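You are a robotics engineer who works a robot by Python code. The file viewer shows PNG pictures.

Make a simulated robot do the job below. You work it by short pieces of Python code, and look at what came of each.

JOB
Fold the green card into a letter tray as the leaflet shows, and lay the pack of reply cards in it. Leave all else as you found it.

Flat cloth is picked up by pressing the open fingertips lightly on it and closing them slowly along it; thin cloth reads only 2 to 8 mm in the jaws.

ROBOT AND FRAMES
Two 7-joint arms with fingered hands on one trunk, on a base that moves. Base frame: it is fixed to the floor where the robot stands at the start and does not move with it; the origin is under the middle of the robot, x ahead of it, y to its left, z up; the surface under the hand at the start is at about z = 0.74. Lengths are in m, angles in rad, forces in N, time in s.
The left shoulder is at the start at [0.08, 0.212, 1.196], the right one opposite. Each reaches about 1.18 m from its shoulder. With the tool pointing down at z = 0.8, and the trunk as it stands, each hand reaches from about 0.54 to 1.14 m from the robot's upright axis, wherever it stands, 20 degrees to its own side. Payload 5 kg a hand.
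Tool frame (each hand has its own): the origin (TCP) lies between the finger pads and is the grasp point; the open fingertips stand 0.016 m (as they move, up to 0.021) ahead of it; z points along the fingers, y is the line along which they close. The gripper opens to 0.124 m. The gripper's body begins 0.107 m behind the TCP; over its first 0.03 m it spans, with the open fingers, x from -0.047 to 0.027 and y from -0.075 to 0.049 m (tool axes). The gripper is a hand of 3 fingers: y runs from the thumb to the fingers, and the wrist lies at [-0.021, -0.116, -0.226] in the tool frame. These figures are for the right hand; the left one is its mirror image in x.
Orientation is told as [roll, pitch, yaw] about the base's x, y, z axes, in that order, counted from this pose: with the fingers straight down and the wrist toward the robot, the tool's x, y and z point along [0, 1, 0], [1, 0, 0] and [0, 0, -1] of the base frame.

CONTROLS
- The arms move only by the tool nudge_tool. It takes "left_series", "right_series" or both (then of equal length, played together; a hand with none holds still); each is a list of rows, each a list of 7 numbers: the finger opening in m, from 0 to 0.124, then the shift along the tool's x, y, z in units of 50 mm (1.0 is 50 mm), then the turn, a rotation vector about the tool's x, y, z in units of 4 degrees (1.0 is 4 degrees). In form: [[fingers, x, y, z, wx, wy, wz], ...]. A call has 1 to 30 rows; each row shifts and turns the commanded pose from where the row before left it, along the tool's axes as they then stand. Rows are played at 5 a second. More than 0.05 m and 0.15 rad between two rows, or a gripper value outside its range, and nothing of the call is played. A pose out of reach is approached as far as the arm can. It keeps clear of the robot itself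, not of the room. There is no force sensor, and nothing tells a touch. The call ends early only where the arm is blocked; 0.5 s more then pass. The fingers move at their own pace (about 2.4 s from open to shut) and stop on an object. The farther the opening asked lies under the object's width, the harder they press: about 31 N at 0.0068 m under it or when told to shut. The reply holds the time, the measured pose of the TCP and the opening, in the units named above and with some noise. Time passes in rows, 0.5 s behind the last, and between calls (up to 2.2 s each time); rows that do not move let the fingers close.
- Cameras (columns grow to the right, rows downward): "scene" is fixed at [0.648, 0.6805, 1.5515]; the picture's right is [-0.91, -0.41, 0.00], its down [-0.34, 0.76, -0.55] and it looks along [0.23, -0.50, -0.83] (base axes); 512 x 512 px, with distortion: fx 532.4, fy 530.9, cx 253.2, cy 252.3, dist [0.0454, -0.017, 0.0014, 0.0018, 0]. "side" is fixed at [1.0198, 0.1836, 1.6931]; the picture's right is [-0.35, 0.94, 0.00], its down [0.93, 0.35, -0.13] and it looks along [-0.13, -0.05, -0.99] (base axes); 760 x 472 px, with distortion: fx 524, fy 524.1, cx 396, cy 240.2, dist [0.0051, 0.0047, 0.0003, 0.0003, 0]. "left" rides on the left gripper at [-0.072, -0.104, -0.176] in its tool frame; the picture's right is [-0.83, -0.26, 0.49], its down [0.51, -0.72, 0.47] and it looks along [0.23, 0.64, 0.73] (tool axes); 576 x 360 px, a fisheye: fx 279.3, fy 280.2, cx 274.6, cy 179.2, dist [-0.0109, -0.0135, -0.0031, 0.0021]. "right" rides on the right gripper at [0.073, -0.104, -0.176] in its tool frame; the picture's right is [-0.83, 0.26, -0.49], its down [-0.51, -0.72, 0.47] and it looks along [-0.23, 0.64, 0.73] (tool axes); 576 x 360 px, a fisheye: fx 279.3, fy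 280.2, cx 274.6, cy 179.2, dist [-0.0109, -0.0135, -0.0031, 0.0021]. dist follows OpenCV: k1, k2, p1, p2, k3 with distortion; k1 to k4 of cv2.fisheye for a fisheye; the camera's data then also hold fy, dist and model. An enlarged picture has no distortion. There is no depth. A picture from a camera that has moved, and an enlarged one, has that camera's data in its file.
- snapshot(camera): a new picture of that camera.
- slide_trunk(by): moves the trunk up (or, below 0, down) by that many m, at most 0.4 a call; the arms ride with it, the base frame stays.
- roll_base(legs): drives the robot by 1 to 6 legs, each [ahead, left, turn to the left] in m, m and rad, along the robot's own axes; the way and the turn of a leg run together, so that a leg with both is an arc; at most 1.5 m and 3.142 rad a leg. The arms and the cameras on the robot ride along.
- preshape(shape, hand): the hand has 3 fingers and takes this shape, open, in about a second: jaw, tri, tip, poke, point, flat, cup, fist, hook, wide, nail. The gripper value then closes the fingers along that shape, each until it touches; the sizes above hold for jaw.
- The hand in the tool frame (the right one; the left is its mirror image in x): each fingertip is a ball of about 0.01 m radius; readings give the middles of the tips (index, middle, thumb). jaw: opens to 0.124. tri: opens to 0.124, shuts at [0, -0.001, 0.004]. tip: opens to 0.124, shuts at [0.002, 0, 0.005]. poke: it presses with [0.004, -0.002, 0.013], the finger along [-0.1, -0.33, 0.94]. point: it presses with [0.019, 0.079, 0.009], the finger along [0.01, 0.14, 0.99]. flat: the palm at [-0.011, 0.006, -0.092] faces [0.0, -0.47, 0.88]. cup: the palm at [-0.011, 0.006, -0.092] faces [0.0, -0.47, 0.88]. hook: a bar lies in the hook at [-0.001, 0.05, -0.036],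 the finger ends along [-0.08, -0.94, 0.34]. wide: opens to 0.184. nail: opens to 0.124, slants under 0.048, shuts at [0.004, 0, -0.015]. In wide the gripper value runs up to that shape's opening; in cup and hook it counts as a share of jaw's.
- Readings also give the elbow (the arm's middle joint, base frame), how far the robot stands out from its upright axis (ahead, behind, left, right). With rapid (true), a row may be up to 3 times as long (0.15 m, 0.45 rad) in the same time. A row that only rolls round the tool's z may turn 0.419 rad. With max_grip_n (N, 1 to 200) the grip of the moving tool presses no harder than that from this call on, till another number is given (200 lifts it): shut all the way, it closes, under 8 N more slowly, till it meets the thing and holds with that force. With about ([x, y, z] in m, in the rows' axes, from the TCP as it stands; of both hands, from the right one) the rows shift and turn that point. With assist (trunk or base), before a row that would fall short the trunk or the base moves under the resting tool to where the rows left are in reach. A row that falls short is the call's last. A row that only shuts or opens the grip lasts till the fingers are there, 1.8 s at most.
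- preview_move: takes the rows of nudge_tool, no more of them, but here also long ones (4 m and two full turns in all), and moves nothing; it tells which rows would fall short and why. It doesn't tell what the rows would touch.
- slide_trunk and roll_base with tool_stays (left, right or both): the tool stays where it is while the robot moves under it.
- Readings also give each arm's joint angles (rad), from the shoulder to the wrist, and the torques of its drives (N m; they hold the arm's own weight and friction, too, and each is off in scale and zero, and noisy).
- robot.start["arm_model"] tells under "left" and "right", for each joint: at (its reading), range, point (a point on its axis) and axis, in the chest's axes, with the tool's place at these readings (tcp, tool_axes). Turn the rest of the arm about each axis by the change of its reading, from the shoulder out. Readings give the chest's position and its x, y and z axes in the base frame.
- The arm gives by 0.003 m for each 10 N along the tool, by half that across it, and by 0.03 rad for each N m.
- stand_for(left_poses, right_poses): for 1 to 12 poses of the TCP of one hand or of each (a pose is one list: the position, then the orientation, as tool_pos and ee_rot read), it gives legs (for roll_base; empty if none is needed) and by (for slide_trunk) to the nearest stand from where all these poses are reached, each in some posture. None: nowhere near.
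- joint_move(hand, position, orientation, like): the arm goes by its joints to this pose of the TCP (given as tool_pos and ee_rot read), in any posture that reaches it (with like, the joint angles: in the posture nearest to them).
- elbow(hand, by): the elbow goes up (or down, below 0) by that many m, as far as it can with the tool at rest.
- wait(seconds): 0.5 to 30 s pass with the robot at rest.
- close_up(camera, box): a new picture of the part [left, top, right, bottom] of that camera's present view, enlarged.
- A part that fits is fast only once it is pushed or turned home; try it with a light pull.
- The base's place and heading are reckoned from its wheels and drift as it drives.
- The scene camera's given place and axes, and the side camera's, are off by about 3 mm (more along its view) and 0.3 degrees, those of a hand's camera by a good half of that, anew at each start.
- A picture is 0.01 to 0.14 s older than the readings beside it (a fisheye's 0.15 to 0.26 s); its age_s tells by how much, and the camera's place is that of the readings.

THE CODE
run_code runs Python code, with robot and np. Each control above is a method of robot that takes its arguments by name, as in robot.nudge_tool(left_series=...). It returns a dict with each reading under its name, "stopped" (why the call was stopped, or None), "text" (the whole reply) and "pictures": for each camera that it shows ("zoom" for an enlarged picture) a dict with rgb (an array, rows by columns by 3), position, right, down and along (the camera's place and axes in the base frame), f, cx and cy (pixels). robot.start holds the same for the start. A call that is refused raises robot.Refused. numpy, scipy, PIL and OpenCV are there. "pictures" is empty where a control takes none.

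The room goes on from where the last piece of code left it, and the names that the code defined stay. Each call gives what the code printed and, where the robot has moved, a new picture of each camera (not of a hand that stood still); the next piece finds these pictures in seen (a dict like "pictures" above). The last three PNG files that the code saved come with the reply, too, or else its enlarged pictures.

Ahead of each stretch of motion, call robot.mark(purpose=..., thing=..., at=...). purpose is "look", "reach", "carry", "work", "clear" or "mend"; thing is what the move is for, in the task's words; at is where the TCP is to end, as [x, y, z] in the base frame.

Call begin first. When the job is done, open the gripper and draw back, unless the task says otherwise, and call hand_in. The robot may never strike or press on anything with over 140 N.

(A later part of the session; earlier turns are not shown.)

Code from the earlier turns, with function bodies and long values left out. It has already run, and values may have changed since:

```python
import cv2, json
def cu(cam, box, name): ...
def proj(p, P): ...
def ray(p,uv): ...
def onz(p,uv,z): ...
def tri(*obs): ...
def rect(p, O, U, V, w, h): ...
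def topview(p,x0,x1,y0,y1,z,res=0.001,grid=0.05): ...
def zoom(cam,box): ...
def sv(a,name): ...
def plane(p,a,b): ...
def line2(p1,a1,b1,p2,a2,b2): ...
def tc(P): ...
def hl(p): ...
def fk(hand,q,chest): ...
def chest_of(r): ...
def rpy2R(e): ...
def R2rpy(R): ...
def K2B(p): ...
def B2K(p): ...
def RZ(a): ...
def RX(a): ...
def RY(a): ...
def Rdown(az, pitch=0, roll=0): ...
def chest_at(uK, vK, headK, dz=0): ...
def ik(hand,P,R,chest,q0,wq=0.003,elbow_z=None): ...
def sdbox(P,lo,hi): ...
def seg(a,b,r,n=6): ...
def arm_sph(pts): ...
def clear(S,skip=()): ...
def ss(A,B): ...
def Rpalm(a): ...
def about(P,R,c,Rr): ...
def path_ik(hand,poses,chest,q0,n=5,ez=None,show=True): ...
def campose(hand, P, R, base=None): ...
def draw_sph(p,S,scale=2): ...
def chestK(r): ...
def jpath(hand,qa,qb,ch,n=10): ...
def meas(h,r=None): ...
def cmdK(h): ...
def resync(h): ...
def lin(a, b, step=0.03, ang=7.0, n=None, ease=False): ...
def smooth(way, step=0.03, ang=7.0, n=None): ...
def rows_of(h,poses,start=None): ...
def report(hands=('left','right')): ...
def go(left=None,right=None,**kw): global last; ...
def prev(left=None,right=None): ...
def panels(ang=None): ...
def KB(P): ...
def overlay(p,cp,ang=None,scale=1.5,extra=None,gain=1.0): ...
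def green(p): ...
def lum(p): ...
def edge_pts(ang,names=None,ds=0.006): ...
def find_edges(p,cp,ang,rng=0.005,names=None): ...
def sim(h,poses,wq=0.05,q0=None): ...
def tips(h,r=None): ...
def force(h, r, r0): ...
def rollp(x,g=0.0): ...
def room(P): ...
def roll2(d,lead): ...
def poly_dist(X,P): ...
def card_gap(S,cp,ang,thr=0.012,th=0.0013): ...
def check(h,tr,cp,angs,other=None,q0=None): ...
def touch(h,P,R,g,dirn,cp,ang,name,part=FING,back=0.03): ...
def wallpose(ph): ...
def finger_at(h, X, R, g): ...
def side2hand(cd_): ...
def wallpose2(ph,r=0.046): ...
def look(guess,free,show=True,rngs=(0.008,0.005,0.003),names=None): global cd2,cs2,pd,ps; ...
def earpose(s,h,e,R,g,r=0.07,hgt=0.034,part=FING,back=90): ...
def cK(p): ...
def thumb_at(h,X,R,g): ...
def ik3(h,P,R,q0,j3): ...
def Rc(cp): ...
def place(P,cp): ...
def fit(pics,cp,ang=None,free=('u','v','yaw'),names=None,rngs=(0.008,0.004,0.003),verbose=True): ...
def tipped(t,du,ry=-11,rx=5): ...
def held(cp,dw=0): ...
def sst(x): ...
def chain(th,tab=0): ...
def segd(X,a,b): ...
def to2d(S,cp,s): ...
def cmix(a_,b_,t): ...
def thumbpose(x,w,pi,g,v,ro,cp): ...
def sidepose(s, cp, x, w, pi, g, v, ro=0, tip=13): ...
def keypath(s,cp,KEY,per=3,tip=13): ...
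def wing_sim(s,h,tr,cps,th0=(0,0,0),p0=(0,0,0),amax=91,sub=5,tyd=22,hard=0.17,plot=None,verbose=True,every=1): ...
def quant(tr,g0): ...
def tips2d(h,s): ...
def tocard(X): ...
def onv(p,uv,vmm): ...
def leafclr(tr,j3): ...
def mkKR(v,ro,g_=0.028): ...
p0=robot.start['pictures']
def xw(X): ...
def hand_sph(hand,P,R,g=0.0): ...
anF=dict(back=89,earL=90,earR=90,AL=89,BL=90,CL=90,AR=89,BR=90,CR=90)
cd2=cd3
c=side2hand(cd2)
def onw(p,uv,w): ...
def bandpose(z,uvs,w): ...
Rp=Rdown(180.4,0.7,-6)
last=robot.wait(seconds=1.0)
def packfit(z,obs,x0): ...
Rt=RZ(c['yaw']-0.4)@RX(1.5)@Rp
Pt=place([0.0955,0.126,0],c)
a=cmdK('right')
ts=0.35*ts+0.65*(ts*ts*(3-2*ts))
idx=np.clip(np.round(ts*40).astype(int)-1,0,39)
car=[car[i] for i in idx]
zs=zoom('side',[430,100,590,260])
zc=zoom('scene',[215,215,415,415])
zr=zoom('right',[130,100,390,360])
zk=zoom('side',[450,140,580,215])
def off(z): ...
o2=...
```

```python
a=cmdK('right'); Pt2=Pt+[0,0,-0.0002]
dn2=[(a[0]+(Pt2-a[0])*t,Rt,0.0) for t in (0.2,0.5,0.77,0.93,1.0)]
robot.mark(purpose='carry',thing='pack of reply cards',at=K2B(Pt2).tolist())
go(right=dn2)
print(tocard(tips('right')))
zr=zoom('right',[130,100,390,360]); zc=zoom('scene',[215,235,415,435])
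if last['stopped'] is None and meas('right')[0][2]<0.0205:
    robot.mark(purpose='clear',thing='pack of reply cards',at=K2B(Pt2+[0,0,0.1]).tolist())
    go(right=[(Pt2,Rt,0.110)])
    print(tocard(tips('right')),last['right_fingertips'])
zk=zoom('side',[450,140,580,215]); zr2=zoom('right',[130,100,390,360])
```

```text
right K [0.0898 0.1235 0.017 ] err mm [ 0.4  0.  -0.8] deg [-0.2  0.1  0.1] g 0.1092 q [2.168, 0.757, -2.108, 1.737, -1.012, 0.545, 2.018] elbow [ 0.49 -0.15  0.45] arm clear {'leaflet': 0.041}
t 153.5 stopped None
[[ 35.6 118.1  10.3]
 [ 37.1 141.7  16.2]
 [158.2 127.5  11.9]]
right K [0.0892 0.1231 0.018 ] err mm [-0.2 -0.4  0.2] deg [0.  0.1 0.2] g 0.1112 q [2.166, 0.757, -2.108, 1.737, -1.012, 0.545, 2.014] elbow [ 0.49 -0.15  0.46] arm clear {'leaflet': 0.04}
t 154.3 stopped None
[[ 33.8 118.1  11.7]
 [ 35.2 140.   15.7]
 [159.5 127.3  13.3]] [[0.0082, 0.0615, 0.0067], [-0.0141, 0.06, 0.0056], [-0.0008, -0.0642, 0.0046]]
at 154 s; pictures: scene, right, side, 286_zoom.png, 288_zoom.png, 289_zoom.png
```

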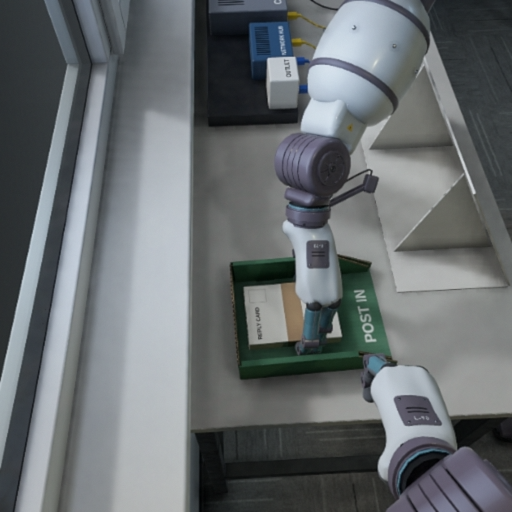

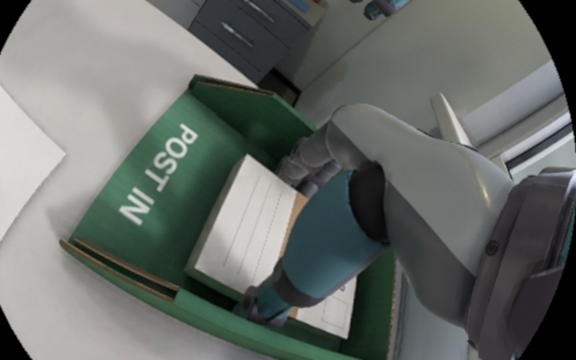

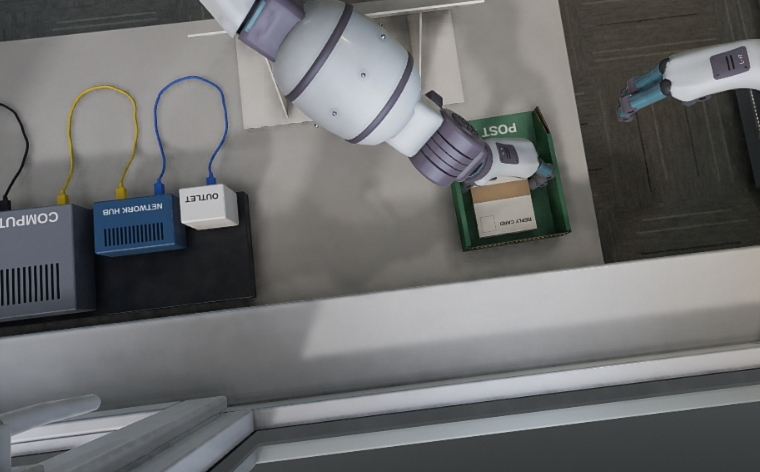

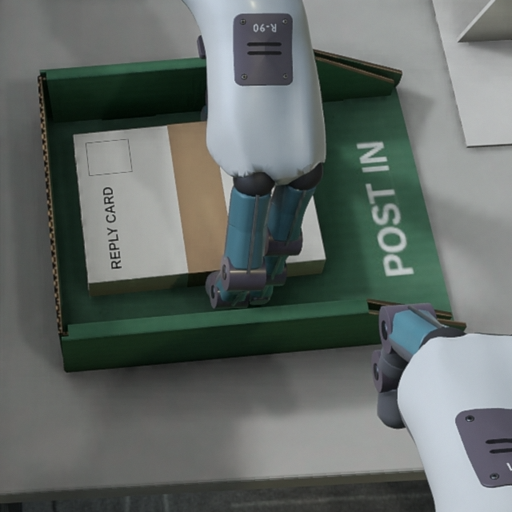

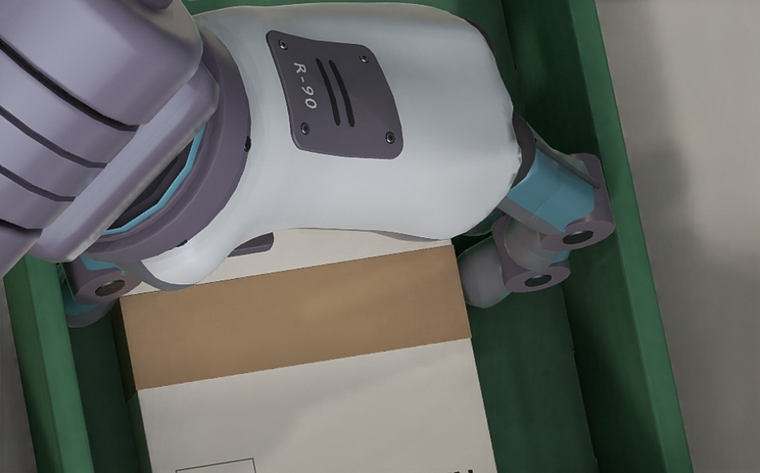

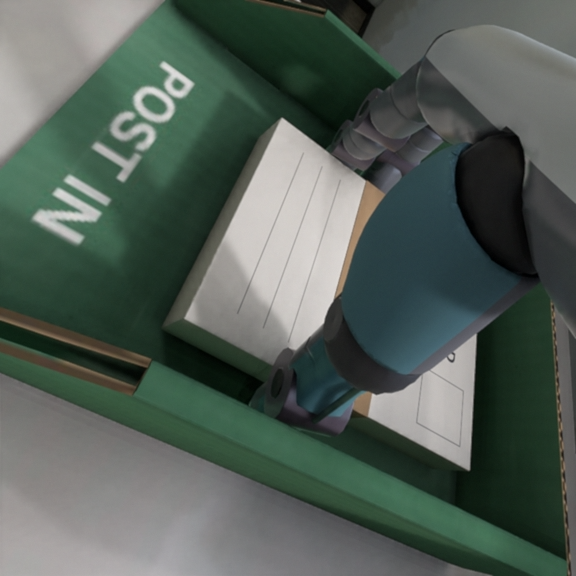

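```python
last=robot.wait(seconds=0.5); report(['right']); print(tocard(tips('right')),last['right_fingertips'])
zk=zoom('side',[515,160,565,195]); zr2=zoom('right',[220,270,300,350])
```

```text
right K [0.0911 0.125  0.0175] err mm [ 1.7  1.5 -0.3] deg [-0.2  0.   0.1] g 0.1116 q [2.169, 0.757, -2.11, 1.737, -1.014, 0.545, 2.018] elbow [ 0.49 -0.15  0.46] arm clear {'leaflet': 0.041}
t 154.8 stopped None
[[ 32.1 120.3  12.1]
 [ 35.7 143.7  15.5]
 [160.4 128.   12.4]] [[0.0079, 0.065, 0.0058], [-0.0158, 0.0614, 0.0054], [0.0004, -0.0633, 0.0049]]
at 155 s; pictures: scene, side, 292_zoom.png, 293_zoom.png
```

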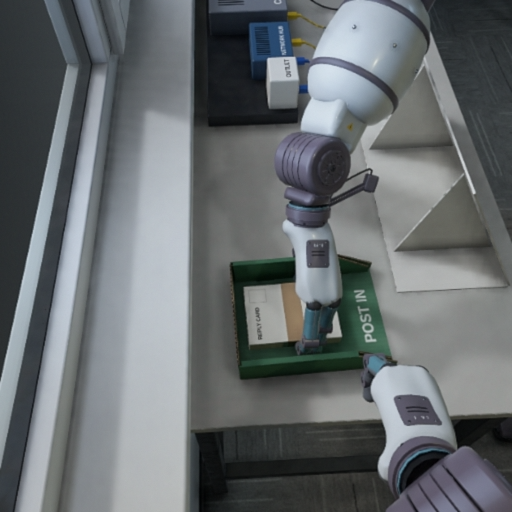

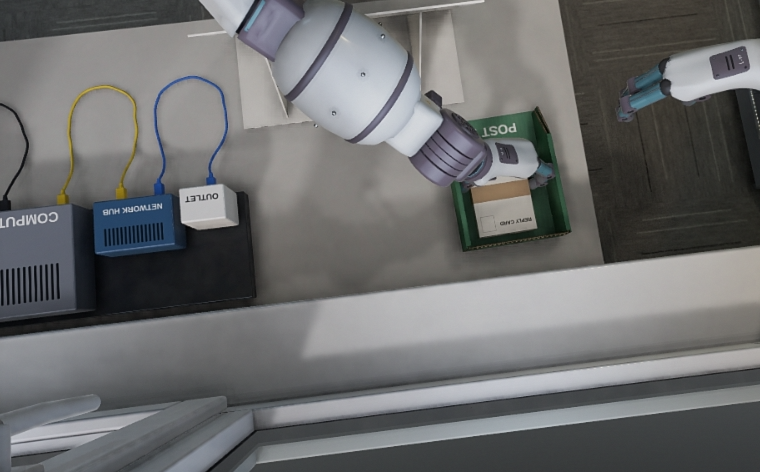

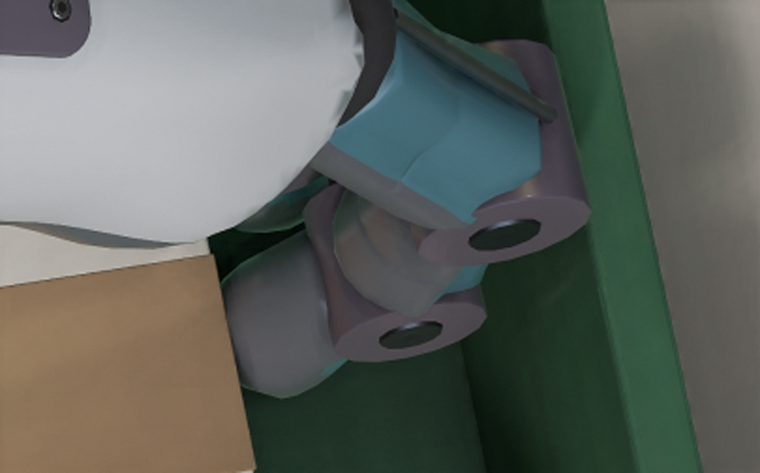

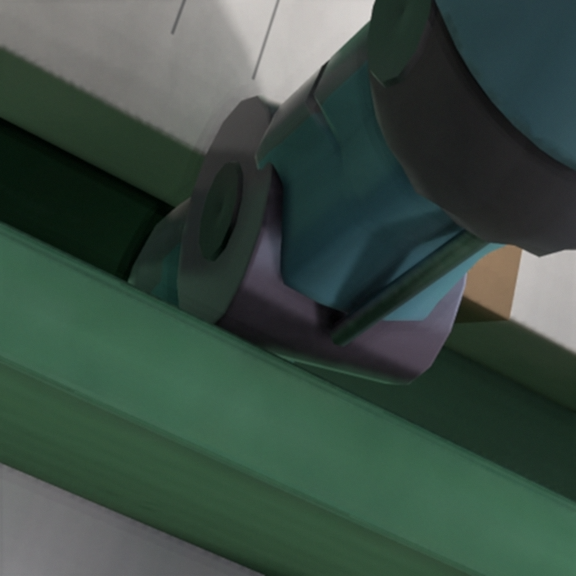

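```python
a=cmdK('right')
out=[(Pt2+[-0.0008,0,dz],Rt,0.114) for dz in (0.001,0.006,0.018,0.04,0.068)]
Pr=np.array([0.27,0.14,0.17]); Rr=Rdown(180,0,0)
rest=smooth([out[-1],(Pt2+[0.025,0.003,0.11],Rt,0.124),(Pr,Rr,0.124)],n=7)
rest=[(P,R,0.124) for P,R,g in rest]
print(leafclr(out+rest,-2.0))
robot.mark(purpose='clear',thing='letter tray with the pack of reply cards',at=K2B(Pr).tolist())
go(right=out+rest)
last=robot.wait(seconds=1.5)
zs=zoom('side',[430,95,590,260]); zc=zoom('scene',[215,225,415,425]); zr=zoom('right',[130,60,330,260])
```

```text
([26, 30, 37, 50, 68, 85, 95, 105, 111, 116, 118, 117], {'table': 0.007, 'leaflet': 0.026})
right K [0.268  0.1403 0.1702] err mm [-2.   0.3  0.2] deg [0.1 0.2 0.1] g 0.1237 q [2.342, 0.976, -2.021, 1.585, -0.789, 1.068, 1.826] elbow [ 0.56 -0.23  0.5 ] arm clear {}
t 157.8 stopped None
at 159 s; pictures: scene, right, side, 297_zoom.png, 298_zoom.png, 299_zoom.png
```

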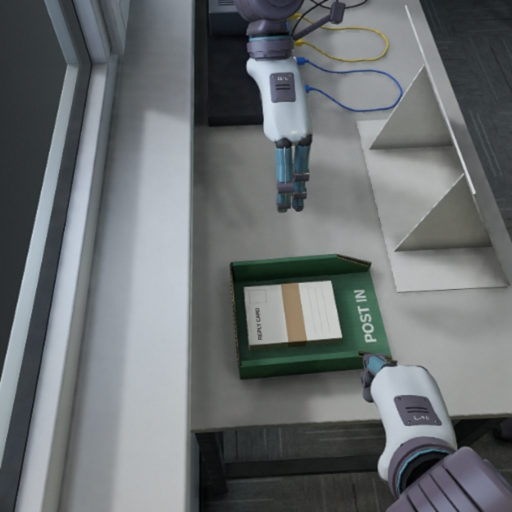

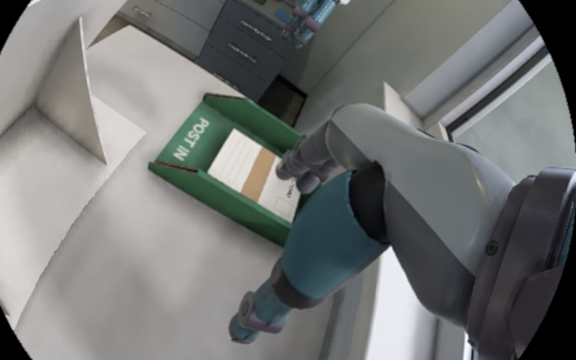

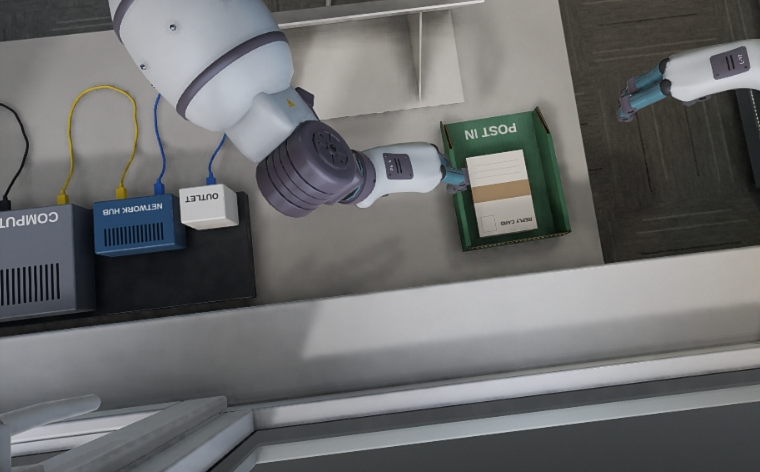

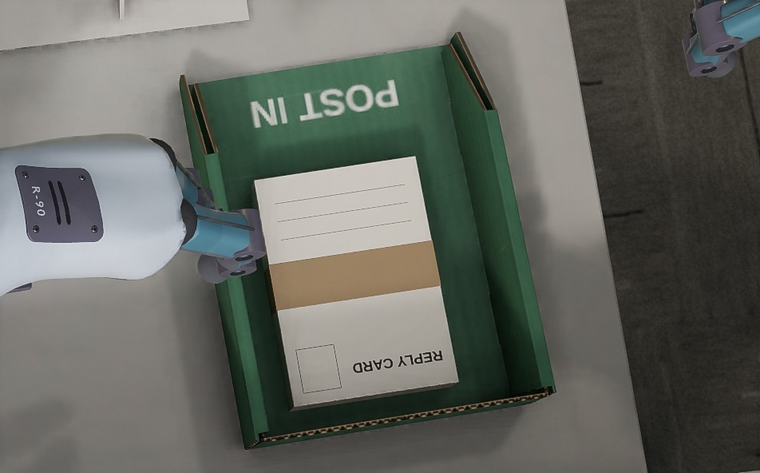

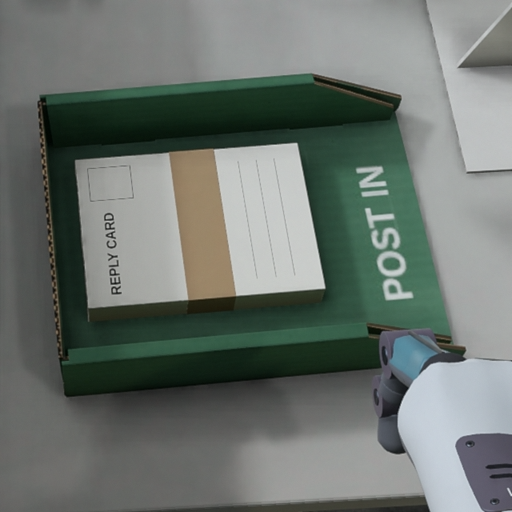

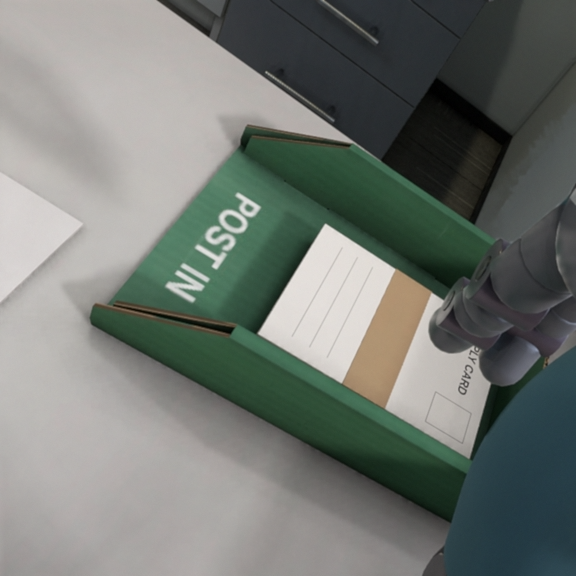

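```python
cdf,anf=fit([zs,zc],cd2,anF,free=('u','v','yaw','back'),names=['base','back','outR','outL'])
z1=zoom('scene',[225,250,385,300]); z2=zoom('side',[525,110,580,245])
f=lambda z,g:np.clip(z['rgb']*g,0,255).astype(np.uint8)
sv(cv2.resize(f(z1,2.0),None,fx=2,fy=2),'t1.png'); sv(cv2.resize(f(z2,2.0),None,fx=1.6,fy=1.6),'t2.png')
s1=robot.snapshot(camera='side')['pictures']['side']['rgb']; s2=robot.snapshot(camera='scene')['pictures']['scene']['rgb']
sv(np.hstack([cv2.copyMakeBorder((p0['side']['rgb']//2+s1//2),0,40,0,0,0),p0['scene']['rgb']//2+s2//2]),'t3.png')
print(last['left_grip_width'],last['right_grip_width'])
```

```text
{'u': -4.36, 'v': -2.06, 'yaw': 0.07, 'back': 89.45} n [56, 78] med mm 0.57
0.0781 0.1237
at 159 s; pictures: t1.png, t2.png, t3.png
```

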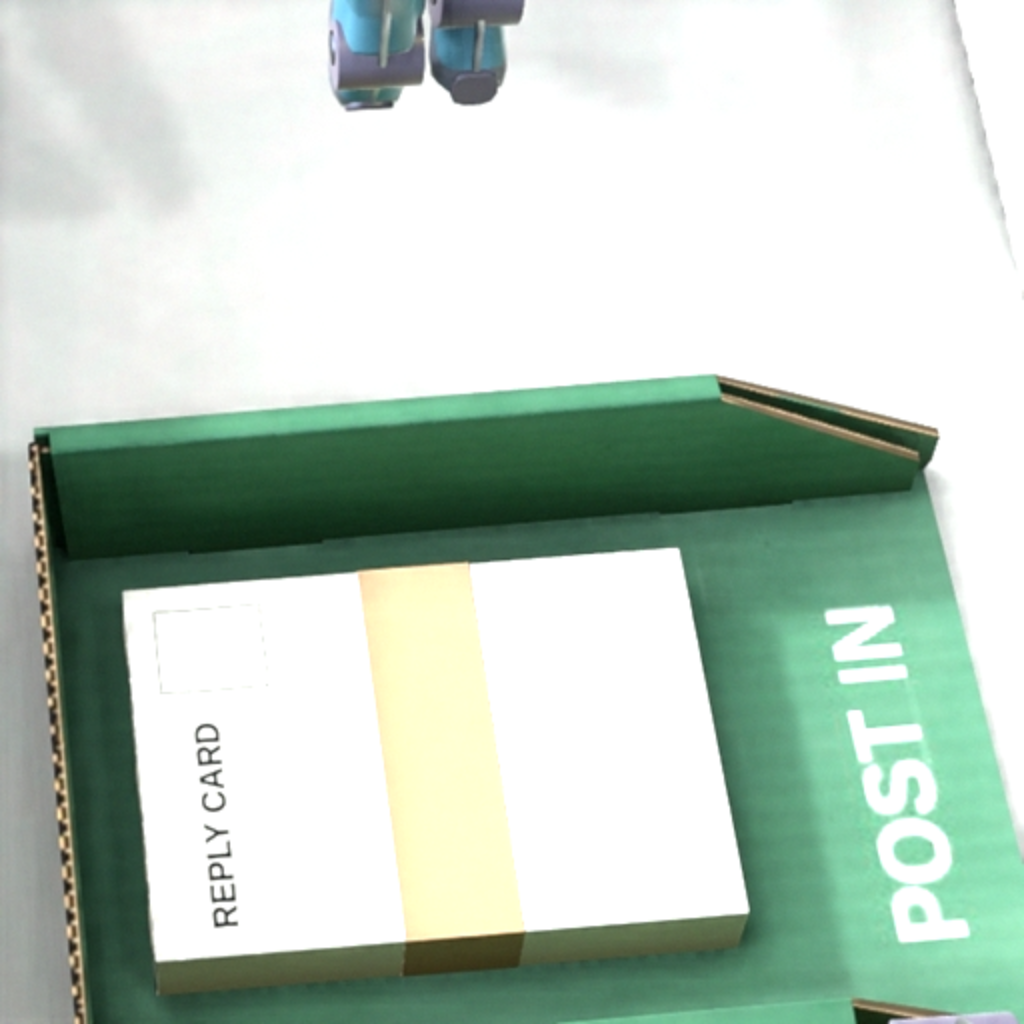

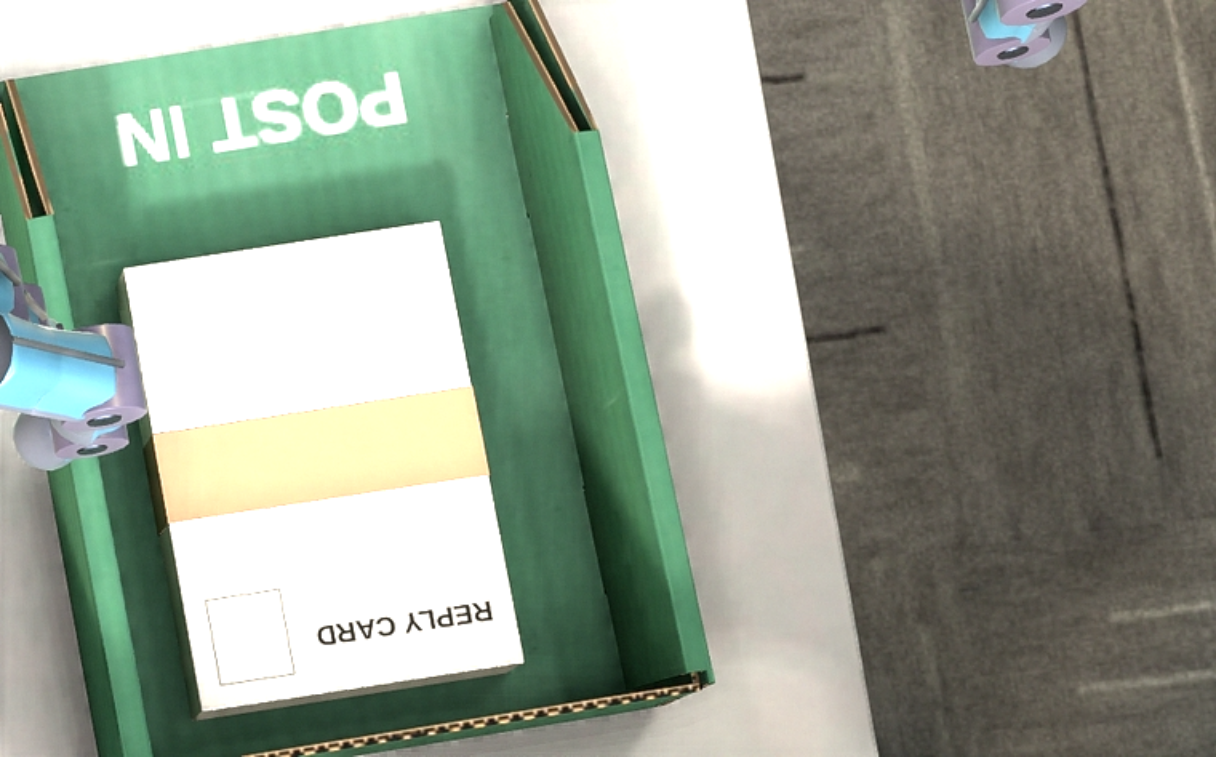

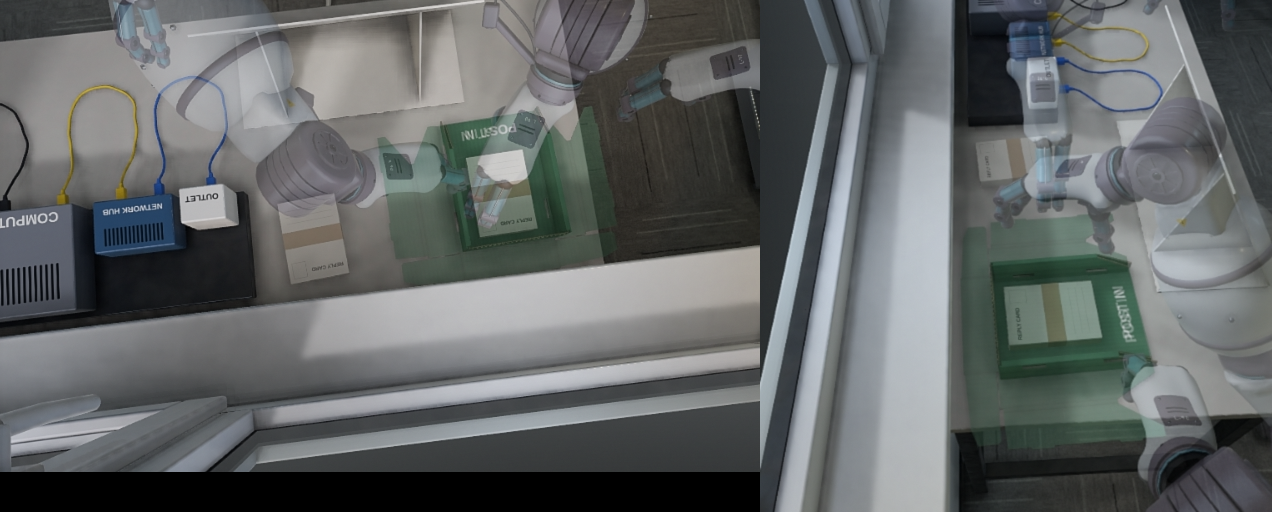

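Request:
hand_in()

```text
Handed in.
```

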